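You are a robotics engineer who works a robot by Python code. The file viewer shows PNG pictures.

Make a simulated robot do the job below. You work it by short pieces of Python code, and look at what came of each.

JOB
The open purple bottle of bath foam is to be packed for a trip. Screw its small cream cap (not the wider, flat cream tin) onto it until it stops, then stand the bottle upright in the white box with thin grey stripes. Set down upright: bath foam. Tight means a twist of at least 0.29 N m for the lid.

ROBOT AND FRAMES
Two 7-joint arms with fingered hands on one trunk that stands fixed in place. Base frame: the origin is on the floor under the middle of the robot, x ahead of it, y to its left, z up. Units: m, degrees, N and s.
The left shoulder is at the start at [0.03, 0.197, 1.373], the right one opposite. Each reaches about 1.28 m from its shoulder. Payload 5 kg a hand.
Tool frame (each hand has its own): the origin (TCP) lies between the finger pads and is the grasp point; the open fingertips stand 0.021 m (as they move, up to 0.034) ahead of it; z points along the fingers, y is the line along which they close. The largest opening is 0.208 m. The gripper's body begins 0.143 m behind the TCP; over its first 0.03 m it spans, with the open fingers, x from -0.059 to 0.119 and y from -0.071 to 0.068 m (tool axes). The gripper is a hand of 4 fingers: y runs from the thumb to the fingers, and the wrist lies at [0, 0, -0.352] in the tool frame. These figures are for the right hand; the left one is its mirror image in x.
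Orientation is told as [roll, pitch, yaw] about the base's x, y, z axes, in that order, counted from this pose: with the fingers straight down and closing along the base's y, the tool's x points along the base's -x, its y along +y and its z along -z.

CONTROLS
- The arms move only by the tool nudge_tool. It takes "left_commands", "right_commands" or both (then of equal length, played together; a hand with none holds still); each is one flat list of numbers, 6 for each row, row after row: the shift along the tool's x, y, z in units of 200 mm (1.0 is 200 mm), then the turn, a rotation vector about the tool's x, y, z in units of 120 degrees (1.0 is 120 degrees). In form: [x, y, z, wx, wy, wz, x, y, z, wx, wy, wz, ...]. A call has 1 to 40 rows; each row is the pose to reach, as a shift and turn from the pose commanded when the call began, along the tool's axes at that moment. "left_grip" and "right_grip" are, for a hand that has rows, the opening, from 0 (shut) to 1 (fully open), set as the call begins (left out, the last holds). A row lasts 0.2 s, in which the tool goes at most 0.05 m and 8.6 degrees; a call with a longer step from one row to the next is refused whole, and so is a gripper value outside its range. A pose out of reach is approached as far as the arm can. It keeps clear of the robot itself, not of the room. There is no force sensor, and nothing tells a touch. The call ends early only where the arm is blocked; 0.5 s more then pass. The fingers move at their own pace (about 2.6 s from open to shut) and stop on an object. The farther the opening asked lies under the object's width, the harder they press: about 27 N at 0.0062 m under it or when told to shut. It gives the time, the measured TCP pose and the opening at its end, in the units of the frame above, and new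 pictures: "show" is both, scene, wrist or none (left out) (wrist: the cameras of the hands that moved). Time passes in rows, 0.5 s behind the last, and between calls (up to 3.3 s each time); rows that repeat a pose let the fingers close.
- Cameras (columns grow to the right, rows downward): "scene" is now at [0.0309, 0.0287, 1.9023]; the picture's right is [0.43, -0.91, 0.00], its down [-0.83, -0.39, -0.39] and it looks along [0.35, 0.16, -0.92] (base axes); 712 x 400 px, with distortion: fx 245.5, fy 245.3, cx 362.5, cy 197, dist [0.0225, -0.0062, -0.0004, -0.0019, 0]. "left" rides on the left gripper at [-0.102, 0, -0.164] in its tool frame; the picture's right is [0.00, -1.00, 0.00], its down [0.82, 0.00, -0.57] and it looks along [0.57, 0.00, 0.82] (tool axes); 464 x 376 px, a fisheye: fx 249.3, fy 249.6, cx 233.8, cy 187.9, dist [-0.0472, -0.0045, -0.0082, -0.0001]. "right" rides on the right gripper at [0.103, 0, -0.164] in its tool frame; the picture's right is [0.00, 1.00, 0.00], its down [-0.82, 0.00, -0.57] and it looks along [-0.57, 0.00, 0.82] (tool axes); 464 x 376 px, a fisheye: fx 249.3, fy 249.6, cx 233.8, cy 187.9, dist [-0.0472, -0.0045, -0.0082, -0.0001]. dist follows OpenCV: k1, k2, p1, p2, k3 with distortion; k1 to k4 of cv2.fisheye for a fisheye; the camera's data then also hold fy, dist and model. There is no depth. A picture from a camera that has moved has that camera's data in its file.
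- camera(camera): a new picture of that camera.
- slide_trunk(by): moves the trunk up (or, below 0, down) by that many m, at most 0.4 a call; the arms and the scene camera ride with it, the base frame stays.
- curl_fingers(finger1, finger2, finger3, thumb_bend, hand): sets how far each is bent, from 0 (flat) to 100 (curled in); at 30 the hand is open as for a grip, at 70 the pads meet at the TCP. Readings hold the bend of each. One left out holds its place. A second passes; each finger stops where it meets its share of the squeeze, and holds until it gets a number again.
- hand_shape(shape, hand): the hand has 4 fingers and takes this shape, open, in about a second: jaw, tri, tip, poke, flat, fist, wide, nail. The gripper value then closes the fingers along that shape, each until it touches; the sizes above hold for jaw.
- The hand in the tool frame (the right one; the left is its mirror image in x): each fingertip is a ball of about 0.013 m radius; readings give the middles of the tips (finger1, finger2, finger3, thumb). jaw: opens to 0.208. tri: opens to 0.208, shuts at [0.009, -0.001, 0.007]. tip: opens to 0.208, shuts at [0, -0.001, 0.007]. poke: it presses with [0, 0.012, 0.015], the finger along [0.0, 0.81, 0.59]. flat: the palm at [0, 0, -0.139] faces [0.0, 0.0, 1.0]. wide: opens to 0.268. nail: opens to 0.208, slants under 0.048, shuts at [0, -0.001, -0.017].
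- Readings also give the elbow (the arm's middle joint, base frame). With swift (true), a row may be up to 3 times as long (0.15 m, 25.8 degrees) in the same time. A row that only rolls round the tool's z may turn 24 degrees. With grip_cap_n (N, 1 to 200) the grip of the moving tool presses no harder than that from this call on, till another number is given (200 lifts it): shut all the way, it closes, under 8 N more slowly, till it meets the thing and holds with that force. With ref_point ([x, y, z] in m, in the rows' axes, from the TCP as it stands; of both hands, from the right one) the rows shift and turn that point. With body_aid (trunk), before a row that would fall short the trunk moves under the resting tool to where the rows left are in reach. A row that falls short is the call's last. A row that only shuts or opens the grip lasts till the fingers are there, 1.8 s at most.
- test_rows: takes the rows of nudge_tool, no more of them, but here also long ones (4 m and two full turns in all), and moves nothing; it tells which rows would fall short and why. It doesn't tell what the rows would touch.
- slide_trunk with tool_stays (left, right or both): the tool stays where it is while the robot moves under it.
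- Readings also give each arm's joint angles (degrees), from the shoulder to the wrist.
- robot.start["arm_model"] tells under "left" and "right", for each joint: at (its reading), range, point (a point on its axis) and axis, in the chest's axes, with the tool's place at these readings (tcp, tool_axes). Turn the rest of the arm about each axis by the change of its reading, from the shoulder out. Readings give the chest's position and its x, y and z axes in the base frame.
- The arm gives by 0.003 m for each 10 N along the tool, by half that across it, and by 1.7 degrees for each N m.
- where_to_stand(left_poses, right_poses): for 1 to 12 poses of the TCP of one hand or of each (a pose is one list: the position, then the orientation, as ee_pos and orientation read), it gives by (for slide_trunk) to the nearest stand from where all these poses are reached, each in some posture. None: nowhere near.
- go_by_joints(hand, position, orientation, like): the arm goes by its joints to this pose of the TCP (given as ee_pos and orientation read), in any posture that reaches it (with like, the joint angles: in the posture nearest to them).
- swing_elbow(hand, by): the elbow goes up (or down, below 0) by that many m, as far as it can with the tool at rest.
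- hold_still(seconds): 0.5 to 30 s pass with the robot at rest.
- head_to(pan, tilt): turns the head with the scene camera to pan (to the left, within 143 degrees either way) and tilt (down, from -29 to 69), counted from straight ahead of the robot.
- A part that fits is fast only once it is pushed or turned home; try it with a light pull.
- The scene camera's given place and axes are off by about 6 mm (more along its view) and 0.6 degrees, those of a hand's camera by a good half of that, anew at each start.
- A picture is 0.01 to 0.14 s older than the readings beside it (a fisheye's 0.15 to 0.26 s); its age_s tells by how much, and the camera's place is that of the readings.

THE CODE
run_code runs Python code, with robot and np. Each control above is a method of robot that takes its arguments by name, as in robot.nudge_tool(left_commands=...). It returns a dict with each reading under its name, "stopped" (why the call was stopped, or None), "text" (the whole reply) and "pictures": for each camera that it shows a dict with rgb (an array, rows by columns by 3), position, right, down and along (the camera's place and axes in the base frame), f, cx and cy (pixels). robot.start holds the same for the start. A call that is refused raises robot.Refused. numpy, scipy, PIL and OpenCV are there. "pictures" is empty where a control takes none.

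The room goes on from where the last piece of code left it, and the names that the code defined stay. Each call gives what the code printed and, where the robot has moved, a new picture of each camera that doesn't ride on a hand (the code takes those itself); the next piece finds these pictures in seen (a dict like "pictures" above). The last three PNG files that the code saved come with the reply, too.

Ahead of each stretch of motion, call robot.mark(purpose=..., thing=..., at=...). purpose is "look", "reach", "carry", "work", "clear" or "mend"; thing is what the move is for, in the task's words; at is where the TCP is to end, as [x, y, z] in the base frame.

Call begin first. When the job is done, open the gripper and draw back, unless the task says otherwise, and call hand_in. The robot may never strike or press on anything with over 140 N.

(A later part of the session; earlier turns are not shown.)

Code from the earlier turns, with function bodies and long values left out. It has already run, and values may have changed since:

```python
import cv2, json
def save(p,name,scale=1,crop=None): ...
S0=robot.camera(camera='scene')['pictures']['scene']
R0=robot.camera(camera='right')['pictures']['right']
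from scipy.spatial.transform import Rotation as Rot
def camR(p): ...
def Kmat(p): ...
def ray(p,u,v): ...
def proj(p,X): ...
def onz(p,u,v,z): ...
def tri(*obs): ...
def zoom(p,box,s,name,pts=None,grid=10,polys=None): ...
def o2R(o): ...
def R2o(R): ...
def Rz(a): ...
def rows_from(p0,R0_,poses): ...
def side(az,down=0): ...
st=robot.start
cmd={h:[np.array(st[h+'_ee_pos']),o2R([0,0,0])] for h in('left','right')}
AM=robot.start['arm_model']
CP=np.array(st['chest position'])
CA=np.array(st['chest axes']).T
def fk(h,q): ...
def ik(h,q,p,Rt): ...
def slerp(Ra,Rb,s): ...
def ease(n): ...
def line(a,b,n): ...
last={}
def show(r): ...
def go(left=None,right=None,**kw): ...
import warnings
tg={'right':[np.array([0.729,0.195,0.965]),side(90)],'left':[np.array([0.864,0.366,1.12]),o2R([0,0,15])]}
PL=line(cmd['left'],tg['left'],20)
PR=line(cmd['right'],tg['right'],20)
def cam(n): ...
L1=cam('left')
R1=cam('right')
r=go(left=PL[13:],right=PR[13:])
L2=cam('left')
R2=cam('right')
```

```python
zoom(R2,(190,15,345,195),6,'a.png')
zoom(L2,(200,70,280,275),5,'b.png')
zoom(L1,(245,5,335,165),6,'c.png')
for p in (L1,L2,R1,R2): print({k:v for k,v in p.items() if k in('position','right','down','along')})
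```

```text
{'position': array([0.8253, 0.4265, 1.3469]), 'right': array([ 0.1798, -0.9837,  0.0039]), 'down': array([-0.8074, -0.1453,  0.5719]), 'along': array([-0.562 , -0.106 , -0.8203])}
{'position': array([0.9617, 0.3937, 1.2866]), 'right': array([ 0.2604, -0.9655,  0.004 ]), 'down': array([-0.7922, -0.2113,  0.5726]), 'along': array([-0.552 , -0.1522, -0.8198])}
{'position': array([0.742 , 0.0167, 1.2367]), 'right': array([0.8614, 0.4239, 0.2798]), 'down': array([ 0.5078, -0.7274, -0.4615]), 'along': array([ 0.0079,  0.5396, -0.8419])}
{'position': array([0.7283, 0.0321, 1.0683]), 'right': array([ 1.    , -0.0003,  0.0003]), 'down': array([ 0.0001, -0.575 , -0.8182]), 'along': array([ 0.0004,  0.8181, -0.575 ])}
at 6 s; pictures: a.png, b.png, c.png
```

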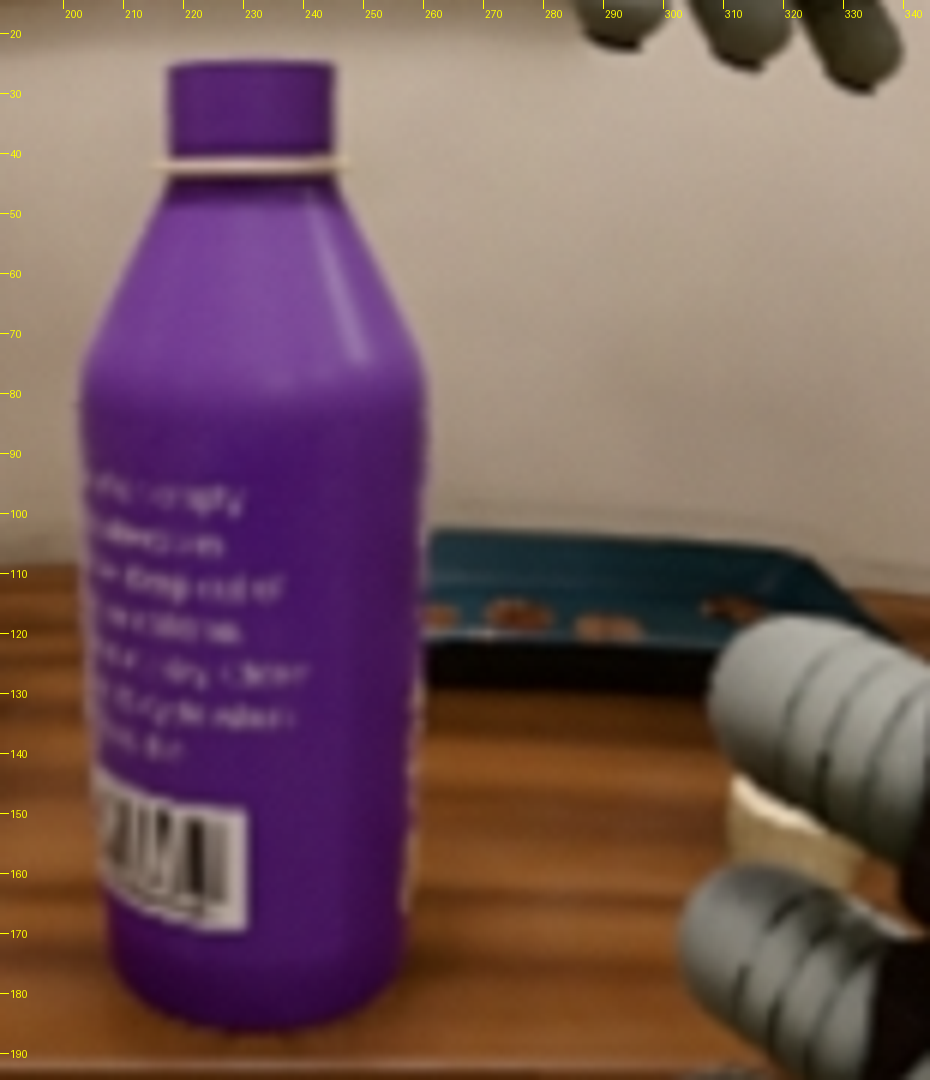

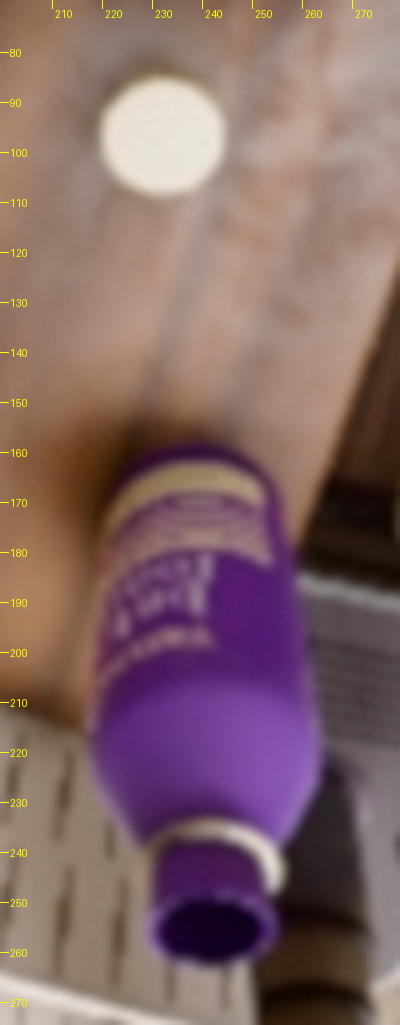

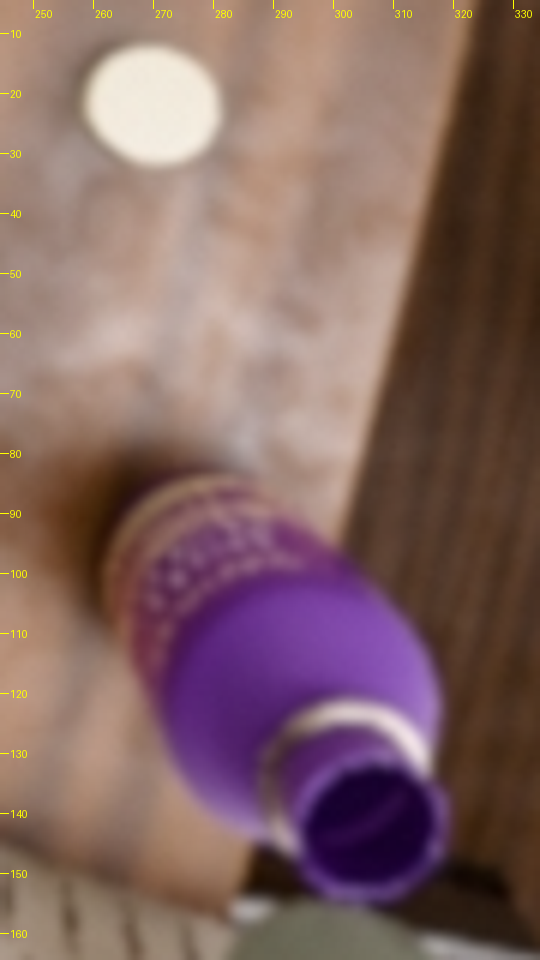

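```python
zoom(R1,(215,50,315,180),7,'a.png')
print('cap top',tri((L1,269.9,21.9),(L2,232,96.7)))
print('mouth L',tri((L1,306.5,143),(L2,242.2,255.3)))
print('mouth R',tri((R0,403.5,99),(R2,231.3,25.3)))
print('mouth all',tri((L1,306.5,143),(L2,242.2,255.3),(R0,403.5,99),(R2,231.3,25.3),(R1,287.6,69.2)))
def ony(p,u,v,y):
    o,d=ray(p,u,v); return o+d*(y-o[1])/d[1]
for n,uv in dict(topL=(217.3,25.5),topR=(245.2,25.5),ringL=(214.5,42),ringR=(248,42),shL=(203,77),shR=(260.3,77),midL=(204,125),midR=(260,125),botL=(207.8,173),botR=(257,173)).items(): print(n,ony(R2,*uv,0.3225))
print('front bottom',ony(R2,232,186.3,0.3225-0.031))
print('cap width',np.linalg.norm(onz(L2,219.6,96.7,.9)-onz(L2,244.5,96.7,.9)))
print('cap side',ony(R2,311,145,0.372),ony(R2,310.5,157,0.372), ony(R2,325,153.5,0.352))
```

```text
cap top (array([0.8705, 0.3706, 0.9051]), [0.0002, 0.0002])
mouth L (array([0.7231, 0.3173, 1.0801]), [0.0, 0.0])
mouth R (array([0.7271, 0.3167, 1.0839]), [0.0014, 0.0014])
mouth all (array([0.7262, 0.3181, 1.0831]), [0.002, 0.0004, 0.0025, 0.0009, 0.0009])
topL [0.7101 0.3225 1.084 ]
topR [0.741  0.3225 1.0839]
ringL [0.7068 0.3225 1.0636]
ringR [0.7443 0.3225 1.0634]
shL [0.6927 0.3225 1.021 ]
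shR [0.7591 0.3225 1.0209]
midL [0.6914 0.3225 0.9595]
midR [0.7609 0.3225 0.9594]
botL [0.6927 0.3225 0.8892]
botR [0.7603 0.3225 0.8892]
front bottom [0.7261 0.2915 0.8885]
cap width 0.03916857366540268
cap side [0.8484 0.372  0.9108] [0.8508 0.372  0.8896] [0.8663 0.352  0.907 ]
at 6 s; pictures: a.png
```

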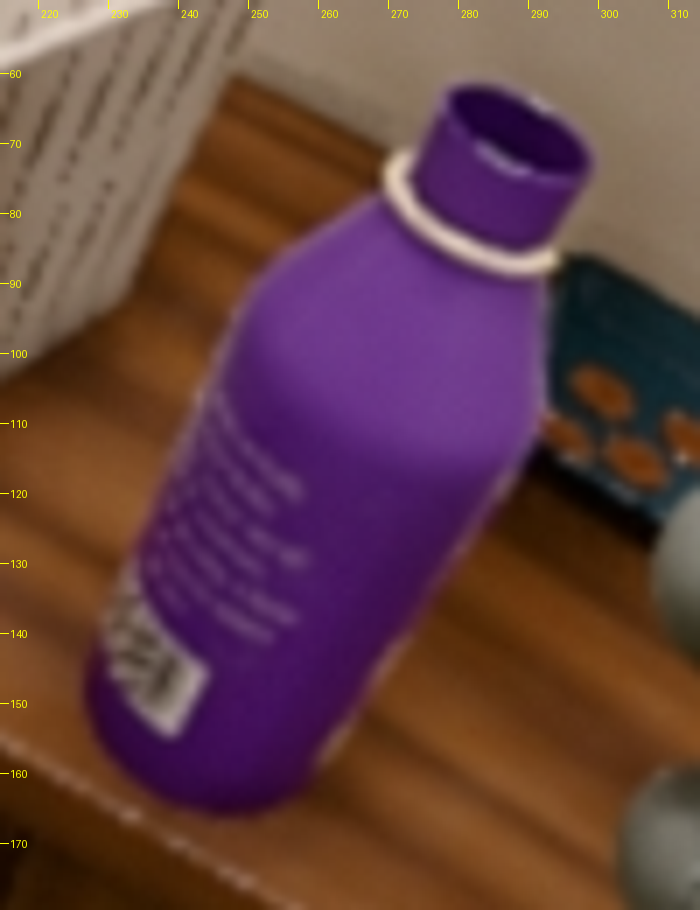

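```python
def tips(r,h):
    R=o2R(r[h+'_orientation']); return np.array(r[h+'_ee_pos'])+np.array(r[h+'_fingertips'])@R.T
def sph(p,c,rad=0.013):
    d=c-p['position']; n=np.linalg.norm(d); d=d/n; a=np.cross(d,[0.3,0.5,0.8]); a/=np.linalg.norm(a); b=np.cross(d,a)
    t=np.linspace(0,2*np.pi,40); rr=rad/np.sqrt(1-(rad/n)**2)
    return proj(p,c+rr*(np.outer(np.cos(t),a)+np.outer(np.sin(t),b)))
def circ(p,c,rad):
    t=np.linspace(0,2*np.pi,50); return proj(p,np.array(c)+rad*np.c_[np.cos(t),np.sin(t),0*t])
r2=dict(last)
TL=tips(r2,'left');TR=tips(r2,'right'); print(TL,TR)
zoom(R2,(270,0,400,200),5,'a.png',polys=[sph(R2,c) for c in np.r_[TL,TR]]+[circ(R2,[0.8705,0.3706,z],0.0192) for z in(0.886,0.907)])
zoom(L2,(130,100,380,270),4,'b.png',polys=[sph(L2,c) for c in np.r_[TL,TR]])
zoom(R2,(120,100,350,240),4,'c.png',polys=[sph(R2,c) for c in TR])
```

```text
[[0.8867 0.4238 1.1141]
 [0.8508 0.4145 1.1153]
 [0.8152 0.4054 1.1145]
 [0.8767 0.3155 1.1177]] [[0.7982 0.2032 1.0019]
 [0.7983 0.2023 0.9633]
 [0.7989 0.2025 0.9274]
 [0.654  0.2002 0.964 ]]
at 6 s; pictures: a.png, b.png, c.png
```

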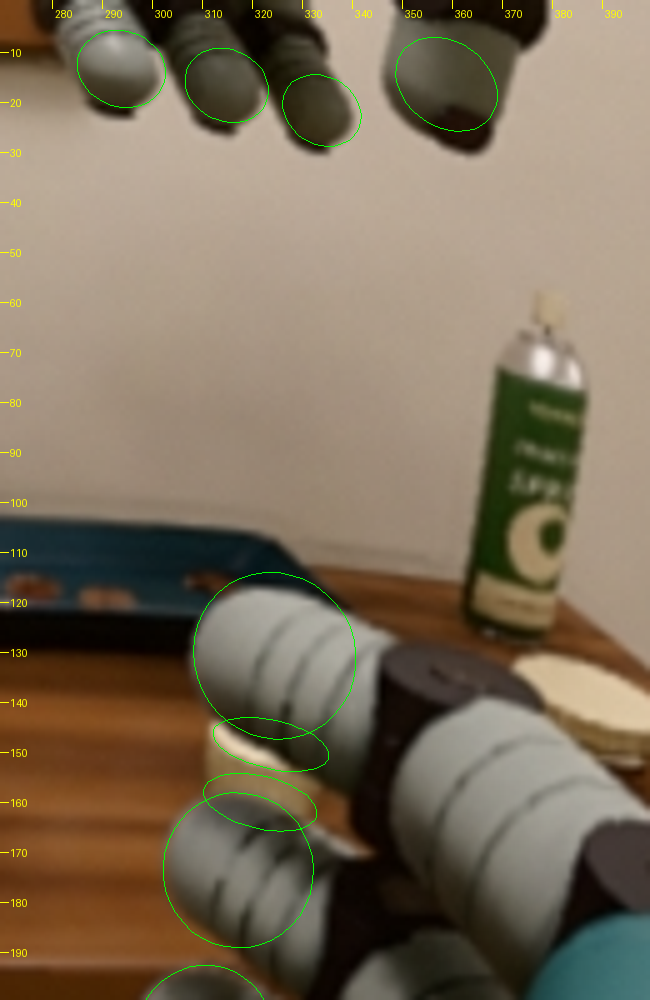

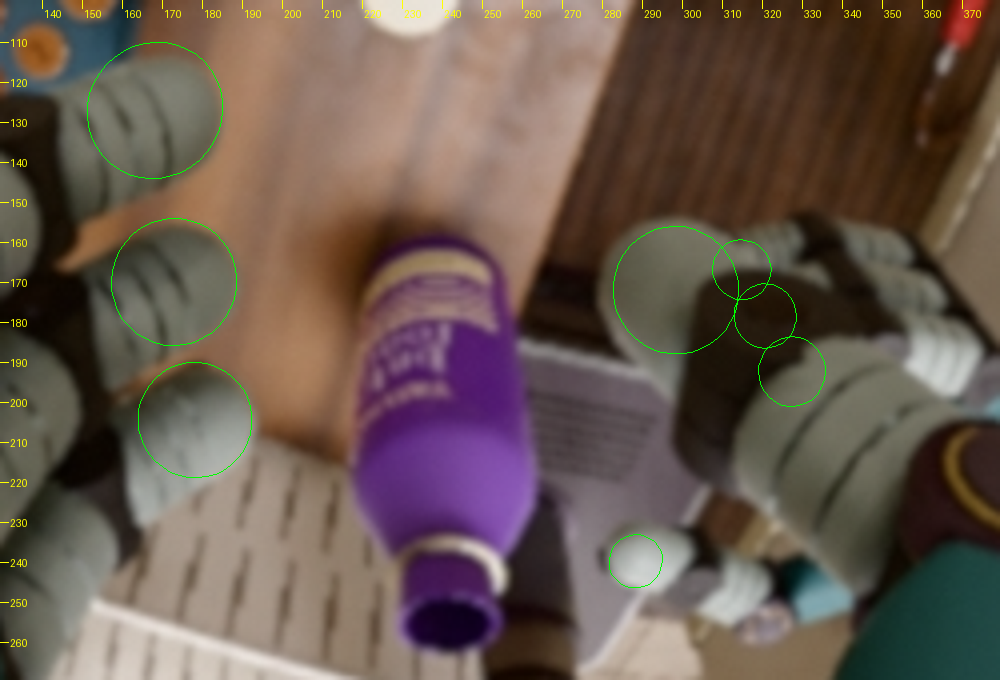

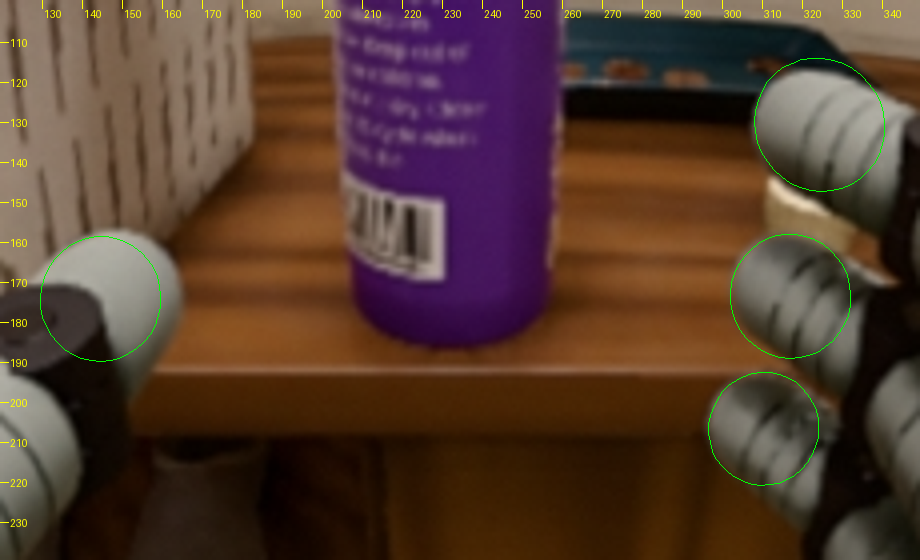

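```python
def fix(h,dp,dr):
    cmd[h][0]=cmd[h][0]+np.array(dp)/1000; cmd[h][1]=Rot.from_rotvec(dr,degrees=True).as_matrix()@cmd[h][1]
fix('left',[-1,0.8,2.8],[-0.22,0.1,-0.22]); fix('right',[-2,-0.8,0],[-0.2,-0.15,0.1])
CAP=np.array([0.8705,0.3706,0.906])
r3=go(left=line(cmd['left'],[[CAP[0],CAP[1],0.94],o2R([0,0,15])],8))
L3=cam('left');R3=cam('right')
TL=tips(r3,'left')
zoom(L3,(150,80,330,240),5,'a.png',polys=[sph(L3,c) for c in TL]+[circ(L3,[0.8705,0.3706,z],0.0192) for z in(0.886,0.906)])
zoom(R3,(270,60,400,200),6,'b.png',polys=[sph(R3,c) for c in TL]+[circ(R3,[0.8705,0.3706,z],0.0192) for z in(0.886,0.906)])
```

```text
left pos [0.8706, 0.3704, 0.9394] err mm [ 0.1 -0.2 -0.6] rot err [-0.07 -0.12  0.2 ] ori [-0.1, -0.1, 15.2] open 0.075 
   q [9.6, 64.3, -7.0, 55.5, -15.7, 56.6, 101.0] elbow [0.4727, 0.3299, 1.5068] 
   bend [56.0, 56.0, 56.0, 55.0] [[-0.0373, 0.0496, 0.0085], [-0.0002, 0.0497, 0.0073], [0.0365, 0.05, 0.0082], [0.0, -0.0526, 0.0053]]
stopped None t 8.6
at 9 s; pictures: scene, a.png, b.png
```

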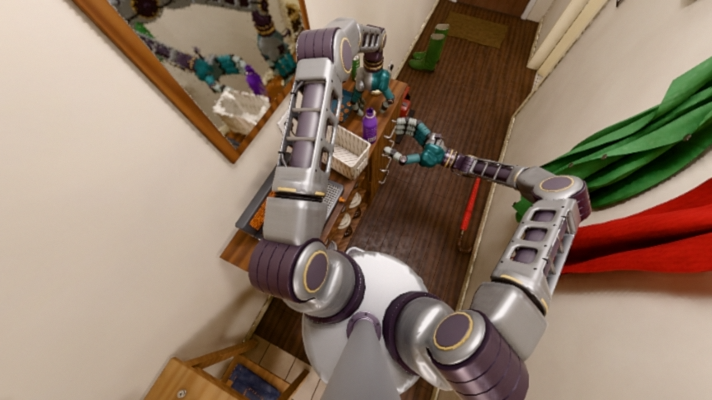

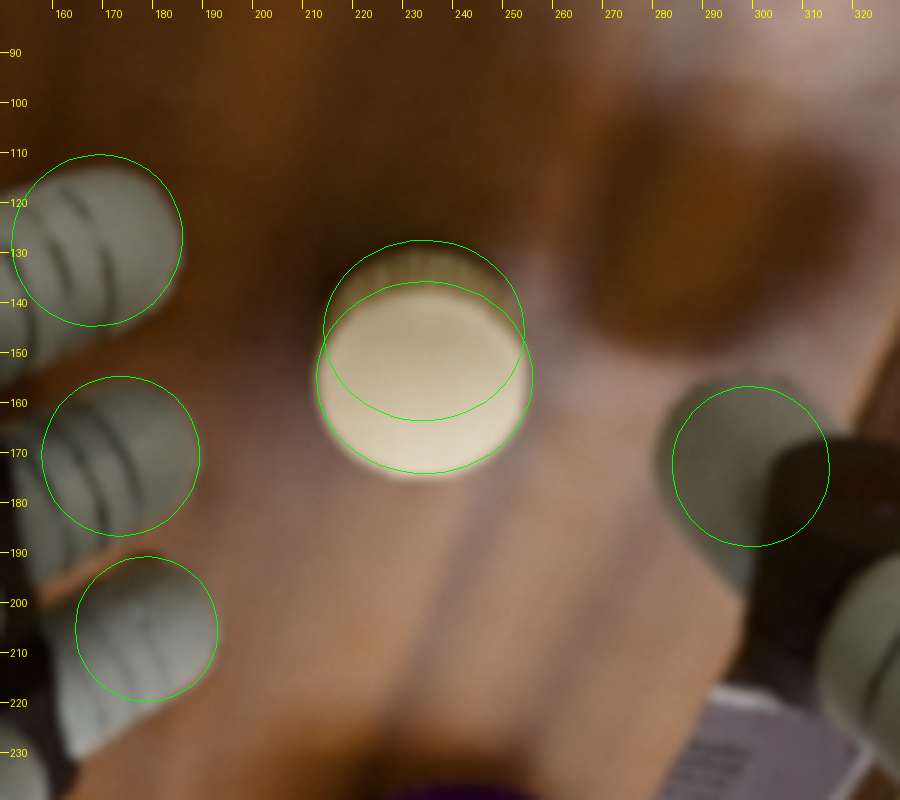

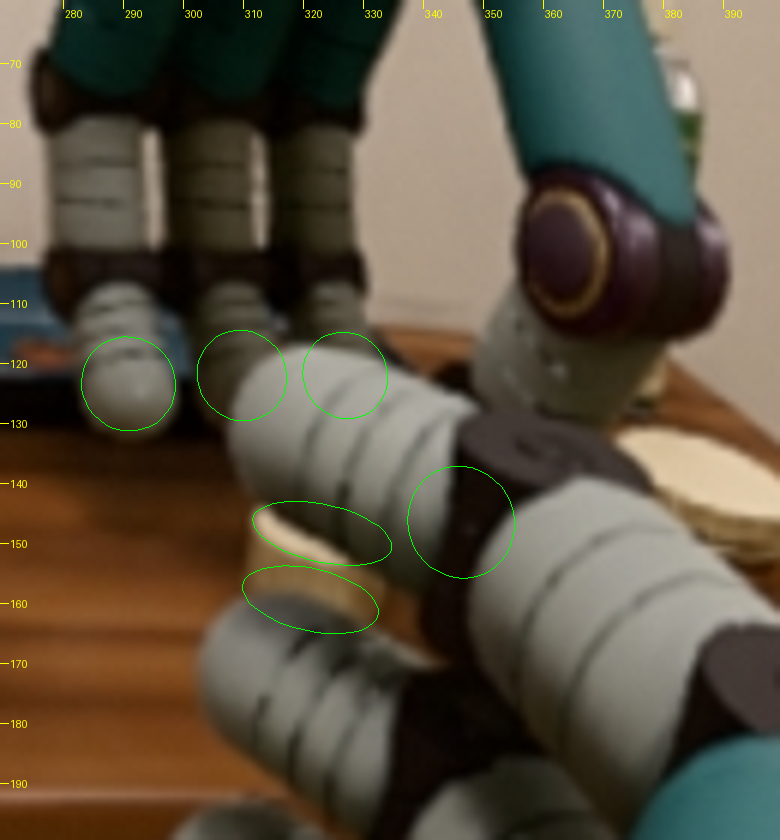

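```python
from scipy.optimize import least_squares
from scipy.ndimage import map_coordinates
def edgepts(p,c,r0,r1,angs,fn=lambda im:im[...,2].astype(float),sign=-1):
    g=fn(p['rgb']); g=cv2.GaussianBlur(g,(0,0),0.6); out=[]
    rs=np.arange(r0,r1,0.1)
    for a in np.radians(angs):
        u=c[0]+rs*np.cos(a); v=c[1]+rs*np.sin(a)
        pr=map_coordinates(g,[v,u],order=3); d=np.gradient(pr)*sign; i=np.argmax(d); out.append((u[i],v[i]))
    return np.array(out)
def fitcirc(p,pts,z):
    X=np.array([onz(p,u,v,z) for u,v in pts])[:,:2]
    s=least_squares(lambda x:np.linalg.norm(X-x[:2],axis=1)-x[2],np.r_[X.mean(0),0.018],loss='soft_l1',f_scale=3e-4)
    return s.x,np.std(s.fun)
A=np.arange(0,360,10)
E={1:(L1,edgepts(L1,(270,22),7,15,A)),2:(L2,edgepts(L2,(232,96.7),8,16,A)),3:(L3,edgepts(L3,(234,156.5),15,25,A))}
for z in(0.900,0.903,0.906,0.909):
    print(z,[fitcirc(p,e,z)[0] for p,e in E.values()])
```

```text
0.9 [array([0.8711, 0.3696, 0.0192]), array([0.8687, 0.3699, 0.0193]), array([0.8659, 0.3698, 0.0193])]
0.903 [array([0.8708, 0.37  , 0.0191]), array([0.8695, 0.3701, 0.0191]), array([0.8674, 0.3703, 0.019 ])]
0.906 [array([0.8705, 0.3703, 0.019 ]), array([0.8702, 0.3703, 0.019 ]), array([0.8689, 0.3707, 0.0187])]
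0.909 [array([0.8702, 0.3707, 0.0189]), array([0.8709, 0.3705, 0.0188]), array([0.8705, 0.3711, 0.0184])]
at 9 s; pictures: none, as the robot has not moved
```

```python
r4=go(left=line(cmd['left'],[[0.8703,0.3705,0.9095],o2R([0,0,15])],4))
L4=cam('left');R4=cam('right')
TL=tips(r4,'left')
zoom(L4,(150,90,330,240),5,'a.png',polys=[sph(L4,c) for c in TL]+[circ(L4,[0.8703,0.3705,z],0.0188) for z in(0.887,0.907)])
zoom(R4,(270,90,400,200),6,'b.png',polys=[sph(R4,c) for c in TL])
```

```text
left pos [0.8717, 0.3679, 0.9114] err mm [ 1.4 -2.6  1.9] rot err [ 0.34 -0.11  0.3 ] ori [0.3, -0.2, 15.3] open 0.0751 
   q [10.2, 66.6, -6.6, 54.4, -16.6, 55.4, 101.6] elbow [0.4778, 0.329, 1.4858] 
   bend [56.0, 56.0, 56.0, 55.0] [[-0.0376, 0.0489, 0.0082], [0.0001, 0.0488, 0.0083], [0.0366, 0.0491, 0.0074], [0.0, -0.0526, 0.0053]]
stopped None t 9.9
at 10 s; pictures: scene, a.png, b.png
```

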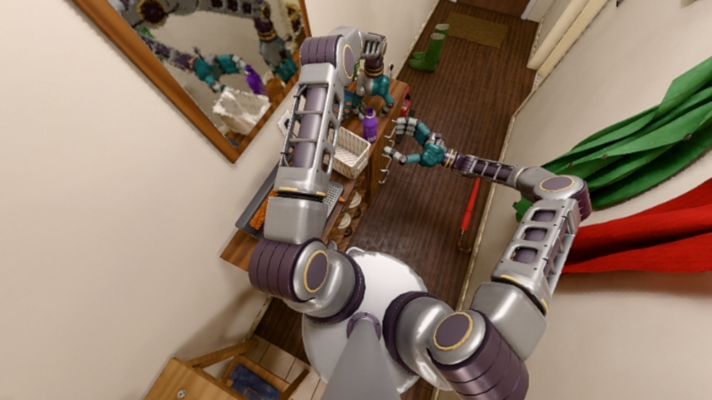

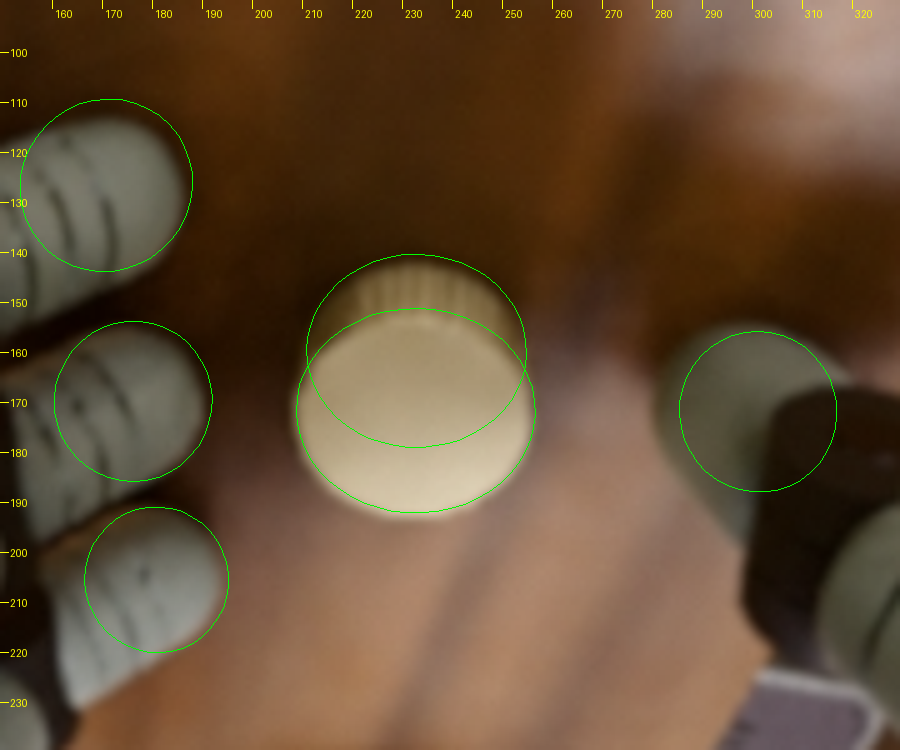

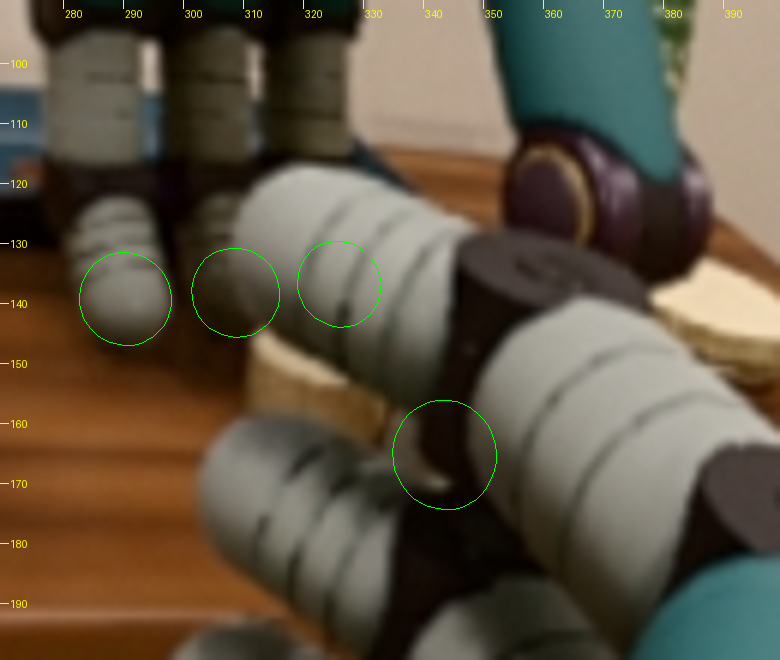

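```python
p=[np.array([0.8703,0.3705,0.9107]),o2R([0,0,15])]
r5=go(left=[p,p,p],left_grip=0.135)
L5=cam('left');R5=cam('right')
TL=tips(r5,'left')
zoom(L5,(150,90,330,240),5,'a.png',polys=[circ(L5,[0.8703,0.3705,z],0.0188) for z in(0.888,0.908)])
zoom(R5,(270,90,400,200),6,'b.png')
```

```text
left pos [0.8717, 0.3682, 0.9116] err mm [ 1.4 -2.3  0.9] rot err [-0.19 -0.05  0.3 ] ori [-0.2, 0.0, 15.3] open 0.0348 
   q [10.4, 66.5, -6.4, 54.4, -16.4, 55.4, 101.4] elbow [0.4793, 0.3296, 1.4843] 
   bend [64.0, 64.0, 64.0, 63.0] [[-0.0367, 0.0278, 0.0074], [-0.0004, 0.0286, 0.0083], [0.0364, 0.0282, 0.0089], [0.0001, -0.0342, 0.0053]]
stopped None t 11.0
at 11 s; pictures: scene, a.png, b.png
```

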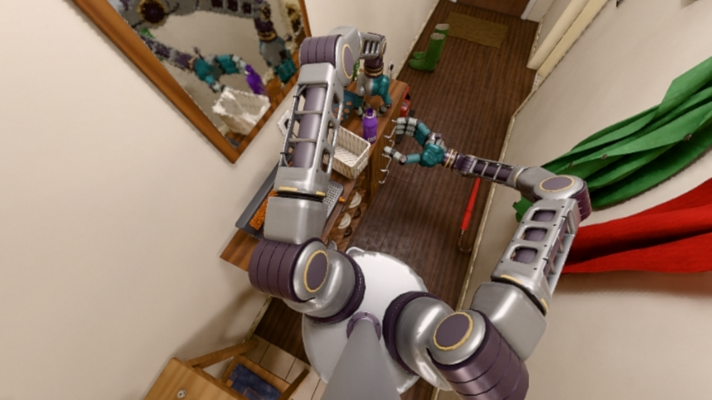

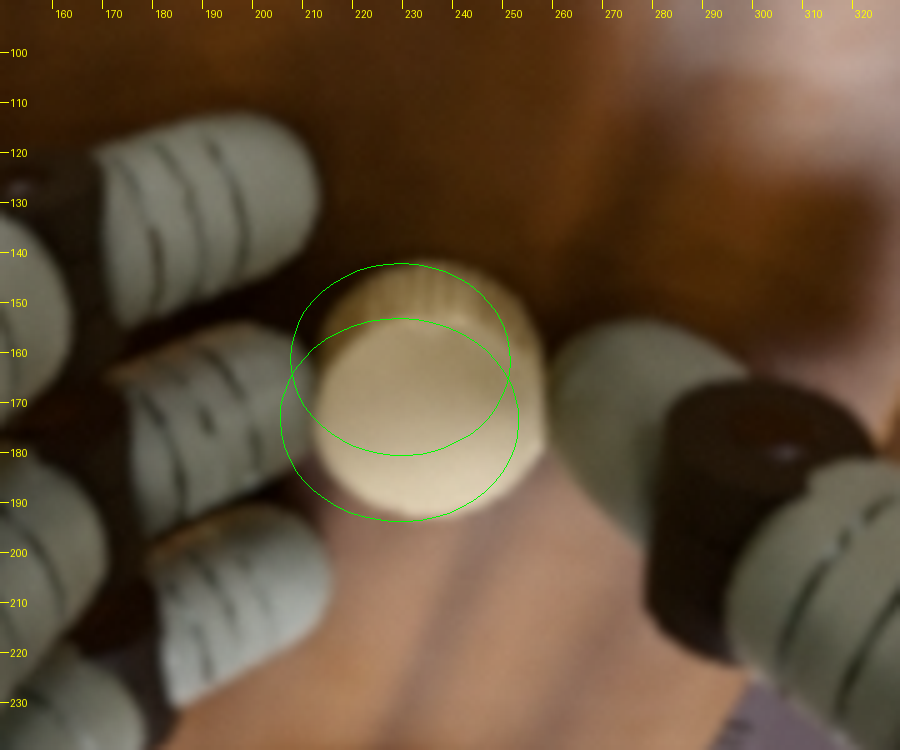

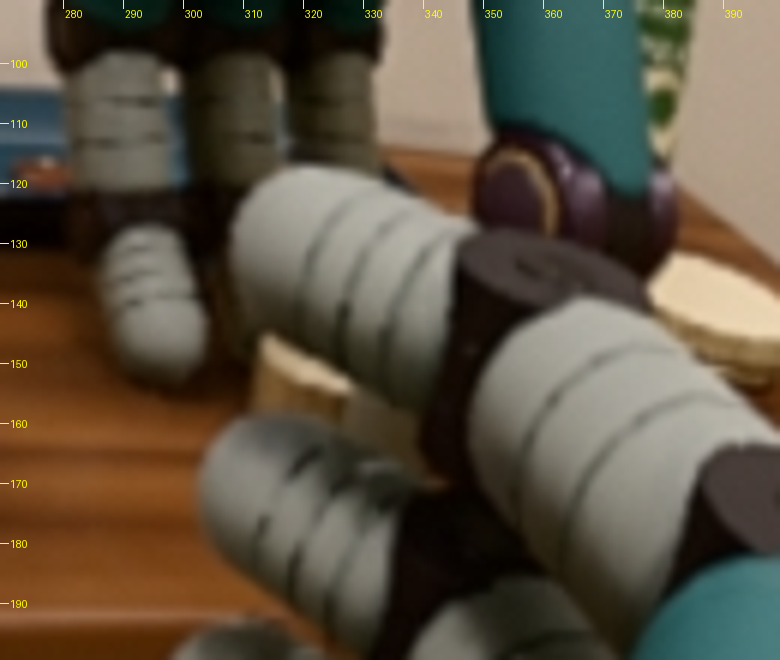

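```python
def ss(t): t=np.clip(t,0,1); return 3*t**2-2*t**3
def ss2(t): t=np.clip(t,0,1); return 0.5*t+0.5*ss(t)
BX=np.array([0.7255,0.3178])
N=17; PL=[];PR=[]
a=cmd['left'][0].copy(); b=cmd['right'][0].copy(); Rb=cmd['right'][1].copy()
for i in range(1,N+1):
    z=a[2]+(1.135-a[2])*ss(i/11); s=ss((i-6)/11); yaw=15+65*ss2((i-4)/13)
    PL.append((np.r_[a[:2]+(BX-a[:2])*s,z],o2R([0,0,yaw])))
    s=ss((i-5)/12)
    PR.append((b+(np.array([0.7262,0.313,0.975])-b)*s,slerp(Rb,side(90),s)))
q=last['left_joint angles']
for p,R in PL: q=ik('left',q,p,R); print(p,np.round(q))
print(robot.test_rows(left_commands=rows_from(*cmd['left'],PL),right_commands=rows_from(*cmd['right'],PR))['text'])
robot.mark(purpose='carry',thing='small cream cap to the bottle (right hand reaches to hold the bottle)',at=[0.7255,0.3178,1.09])
r6=go(left=PL,right=PR)
L6=cam('left');R6=cam('right')
save(L6,'l.png',2);save(R6,'r.png',2)
```

```text
[0.8703 0.3705 0.9159] [ 11.  68.  -6.  52. -16.  57. 101.]
[0.8703 0.3705 0.9302] [ 10.  67.  -6.  53. -16.  57. 101.]
[0.8703 0.3705 0.9517] [ 10.  65.  -6.  53. -16.  59. 101.]
[0.8703 0.3705 0.9781] [  9.  63.  -6.  54. -16.  60. 101.]
[0.8703 0.3705 1.0076] [  8.  61.  -7.  54. -16.  62. 104.]
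[0.8703 0.3705 1.0381] [  7.  59.  -7.  54. -15.  64. 107.]
[0.8669 0.3693 1.0676] [  6.  57.  -8.  55. -14.  65. 112.]
[0.8577 0.3659 1.094 ] [  5.  54. -10.  57. -13.  66. 117.]
[0.8439 0.3609 1.1155] [  3.  51. -11.  61. -12.  65. 123.]
[0.8268 0.3547 1.1298] [  1.  48. -12.  66. -12.  64. 130.]
[0.8077 0.3477 1.135 ] [ -0.  46. -14.  71. -11.  62. 136.]
[0.7881 0.3406 1.135 ] [ -2.  43. -16.  76. -10.  59. 143.]
[0.769  0.3336 1.135 ] [ -4.  41. -18.  80. -10.  57. 149.]
[0.7519 0.3274 1.135 ] [ -6.  40. -19.  84.  -9.  55. 154.]
[0.7381 0.3224 1.135 ] [ -7.  38. -21.  87.  -9.  54. 159.]
[0.7289 0.319  1.135 ] [ -9.  38. -22.  89.  -9.  53. 163.]
[0.7255 0.3178 1.135 ] [ -9.  37. -22.  89.  -8.  53. 166.]
every row is in reach
left fingertips at the last pose, as now bent (base frame): [[0.704, 0.357, 1.127], [0.697, 0.32, 1.127], [0.691, 0.284, 1.126], [0.759, 0.31, 1.129]]
right fingertips at the last pose, as now bent (base frame): [[0.798, 0.32, 1.013], [0.798, 0.32, 0.976], [0.798, 0.32, 0.939], [0.654, 0.318, 0.976]]
left pos [0.7258, 0.3153, 1.1352] err mm [ 0.3 -2.5  0.2] rot err [ 0.1  -0.02 -0.  ] ori [0.0, -0.1, 80.0] open 0.0286 
   q [-10.8, 36.3, -23.8, 90.6, -7.7, 52.4, 166.1] elbow [0.3419, 0.283, 1.7272] 
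   bend [66.0, 64.0, 66.0, 64.0] [[-0.0365, 0.0244, 0.0077], [0.0001, 0.0288, 0.0083], [0.0367, 0.0255, 0.008], [-0.0004, -0.0329, 0.0068]]
right pos [0.7267, 0.3102, 0.9772] err mm [ 0.5 -2.8  2.2] rot err [0.  0.  0.2] ori [-148.9, 90.0, 121.3] open 0.1158 
   q [14.9, 92.2, 25.6, 68.3, 54.7, 55.1, -58.6] elbow [0.4942, -0.2765, 1.2839] 
   bend [48.0, 48.0, 48.0, 48.0] [[0.0377, 0.0711, 0.0085], [-0.0009, 0.071, 0.0078], [-0.0368, 0.0715, 0.0081], [0.0003, -0.0733, 0.0062]]
stopped None t 15.6
at 16 s; pictures: scene, l.png, r.png
```

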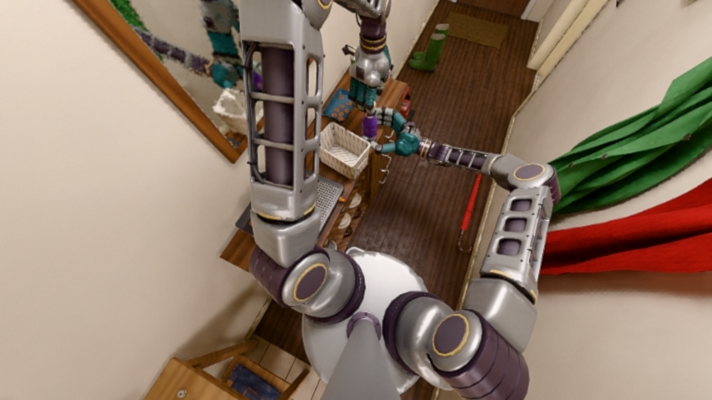

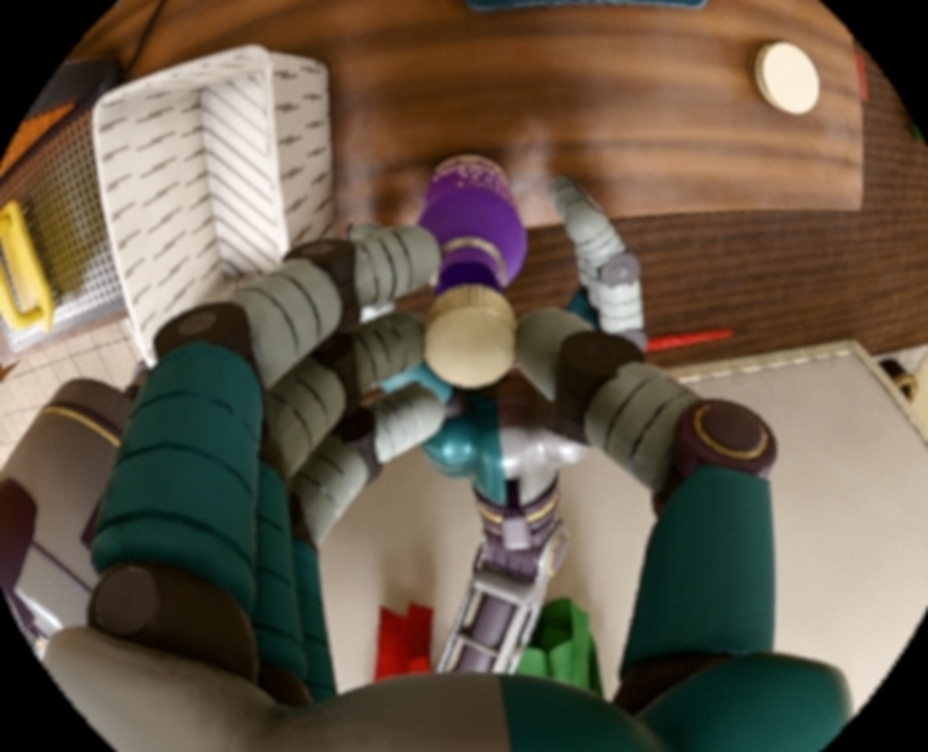

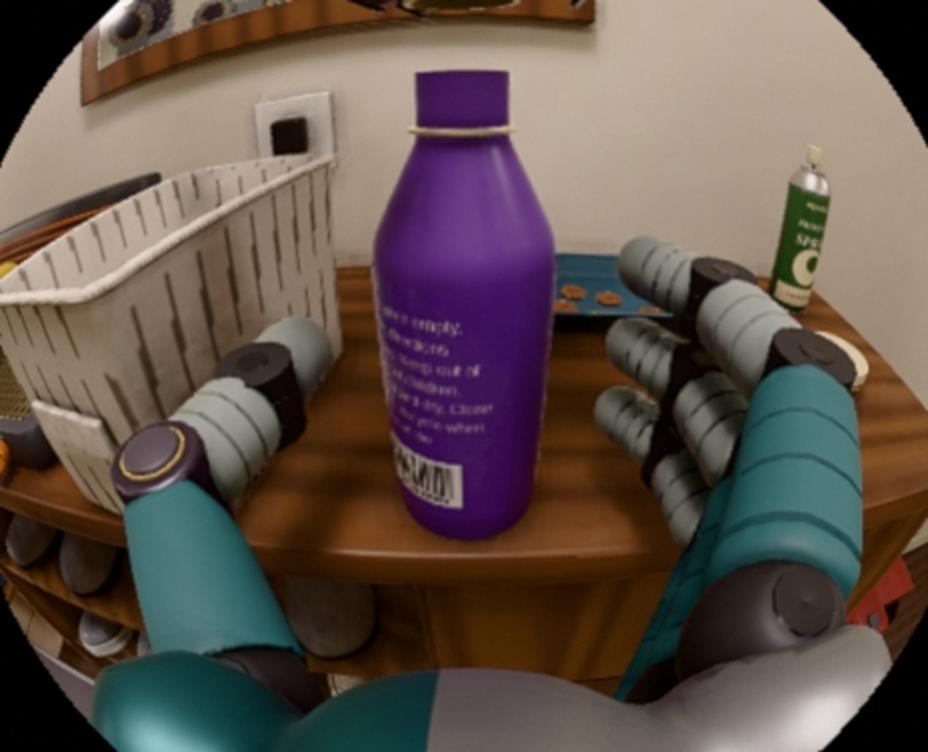

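```python
def hedge(p,v,u0,u1,fn=lambda im:im[...,1].astype(float)):
    g=cv2.GaussianBlur(fn(p['rgb']),(0,0),0.5); us=np.arange(u0,u1,0.05)
    pr=map_coordinates(g,[0*us+v,us],order=3); return us[np.argmax(abs(np.gradient(pr)))]
def bearing(p,v,ua,ub,w=4):
    a=hedge(p,v,ua-w,ua+w);b=hedge(p,v,ub-w,ub+w)
    da=ray(p,a,v)[1];db=ray(p,b,v)[1]
    aa=np.arctan2(da[0],da[1]);ab=np.arctan2(db[0],db[1])
    return (aa+ab)/2,(ab-aa)/2,a,b
for nm,(v2,a2,b2),(v6,a6,b6) in [('neck',(32,217,245),(48,207.5,254)),('body',(84,203,260),(130,187,277))]:
    m2,h2,*e2=bearing(R2,v2,a2,b2);m6,h6,*e6=bearing(R6,v6,a6,b6)
    dy=R6['position'][1]-R2['position'][1]
    d6=dy*np.sin(h2)/(np.sin(h6)-np.sin(h2))
    print(nm,e2,e6,'d',d6,'r',d6*np.sin(h6),'y',R6['position'][1]+d6,'x',R6['position'][0]+d6*np.tan(m6),R2['position'][0]+(d6+dy)*np.tan(m2))
print(R6['position'],L6['position'])
zoom(L6,(180,70,300,210),7,'a.png',polys=[circ(L6,[*BX,1.082],0.015),circ(L6,[*BX,1.062],0.0185)])
```

```text
neck [np.float64(217.400000000001), np.float64(245.0000000000009)] [np.float64(207.35000000000088), np.float64(253.65000000000083)] d 0.1650079996507649 r 0.014736358618186531 y 0.31140799965076493 x 0.7259037234852586 0.7255948234538304
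body [np.float64(202.75000000000085), np.float64(260.500000000001)] [np.float64(186.35000000000076), np.float64(275.3000000000005)] d 0.17901679468591727 r 0.03381825314559244 y 0.3254167946859173 x 0.7254098920749664 0.7258439609337574
[0.7281 0.1464 1.0792] [0.7428 0.4164 1.2984]
at 16 s; pictures: a.png
```

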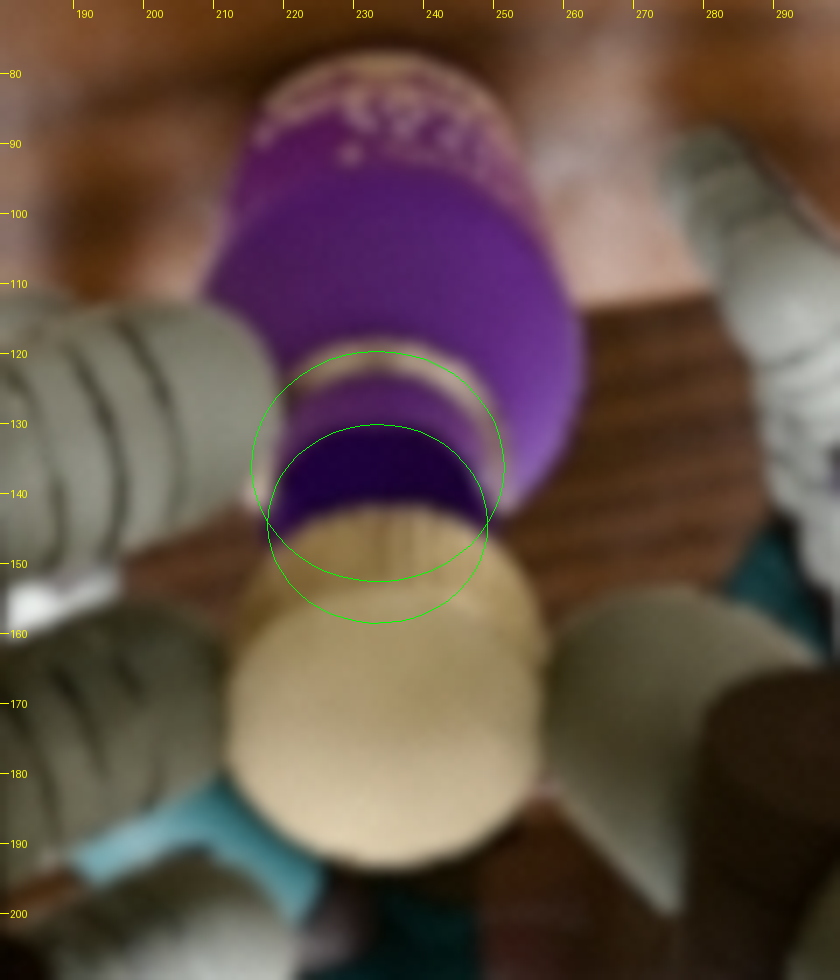

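```python
fix('left',[0.7,-2.2,0.3],[0,0,0.1]); fix('right',[0.3,-2,1.2],[0,0,0.1])
robot.mark(purpose='reach',thing='purple bottle (hold it steady under the cap)',at=[0.7257,0.3145,0.976])
pr=[np.array([0.7257,0.3145,0.976]),side(90)]
pl=[np.array([0.7255,0.3185,1.115]),o2R([0,0,80])]
r7=go(left=line(cmd['left'],pl,7),right=line(cmd['right'],pr,2)+[pr]*5,right_grip=0.26)
L7=cam('left');R7=cam('right')
save(R7,'r.png',2)
zoom(R7,(160,0,310,90),7,'b.png')
zoom(L7,(180,70,300,210),7,'a.png',polys=[circ(L7,[*BX,1.082],0.015),circ(L7,[*BX,1.062],0.0185)])
```

```text
left pos [0.7226, 0.3185, 1.1142] err mm [-2.9  0.  -0.8] rot err [ 0.1  -0.02 -0.  ] ori [0.0, -0.1, 80.0] open 0.0281 
   q [-14.5, 39.0, -30.8, 91.3, -1.4, 50.0, 161.1] elbow [0.3563, 0.2575, 1.7229] 
   bend [66.0, 64.0, 66.0, 64.0] [[-0.0365, 0.0244, 0.0077], [0.0001, 0.0288, 0.0083], [0.037, 0.0243, 0.008], [-0.0004, -0.0329, 0.0068]]
right pos [0.7261, 0.3142, 0.9763] err mm [ 0.4 -0.3  0.3] rot err [ 0. -0. -0.] ori [-160.7, 90.0, 109.3] open 0.061 
   q [14.7, 92.5, 25.7, 68.2, 54.7, 54.9, -58.8] elbow [0.4961, -0.2714, 1.2828] 
   bend [59.0, 59.0, 59.0, 58.0] [[0.0374, 0.0425, 0.0082], [-0.0001, 0.043, 0.0083], [-0.0366, 0.0431, 0.0081], [-0.0002, -0.0448, 0.0048]]
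stopped None t 17.5
at 17 s; pictures: scene, r.png, b.png, a.png
```

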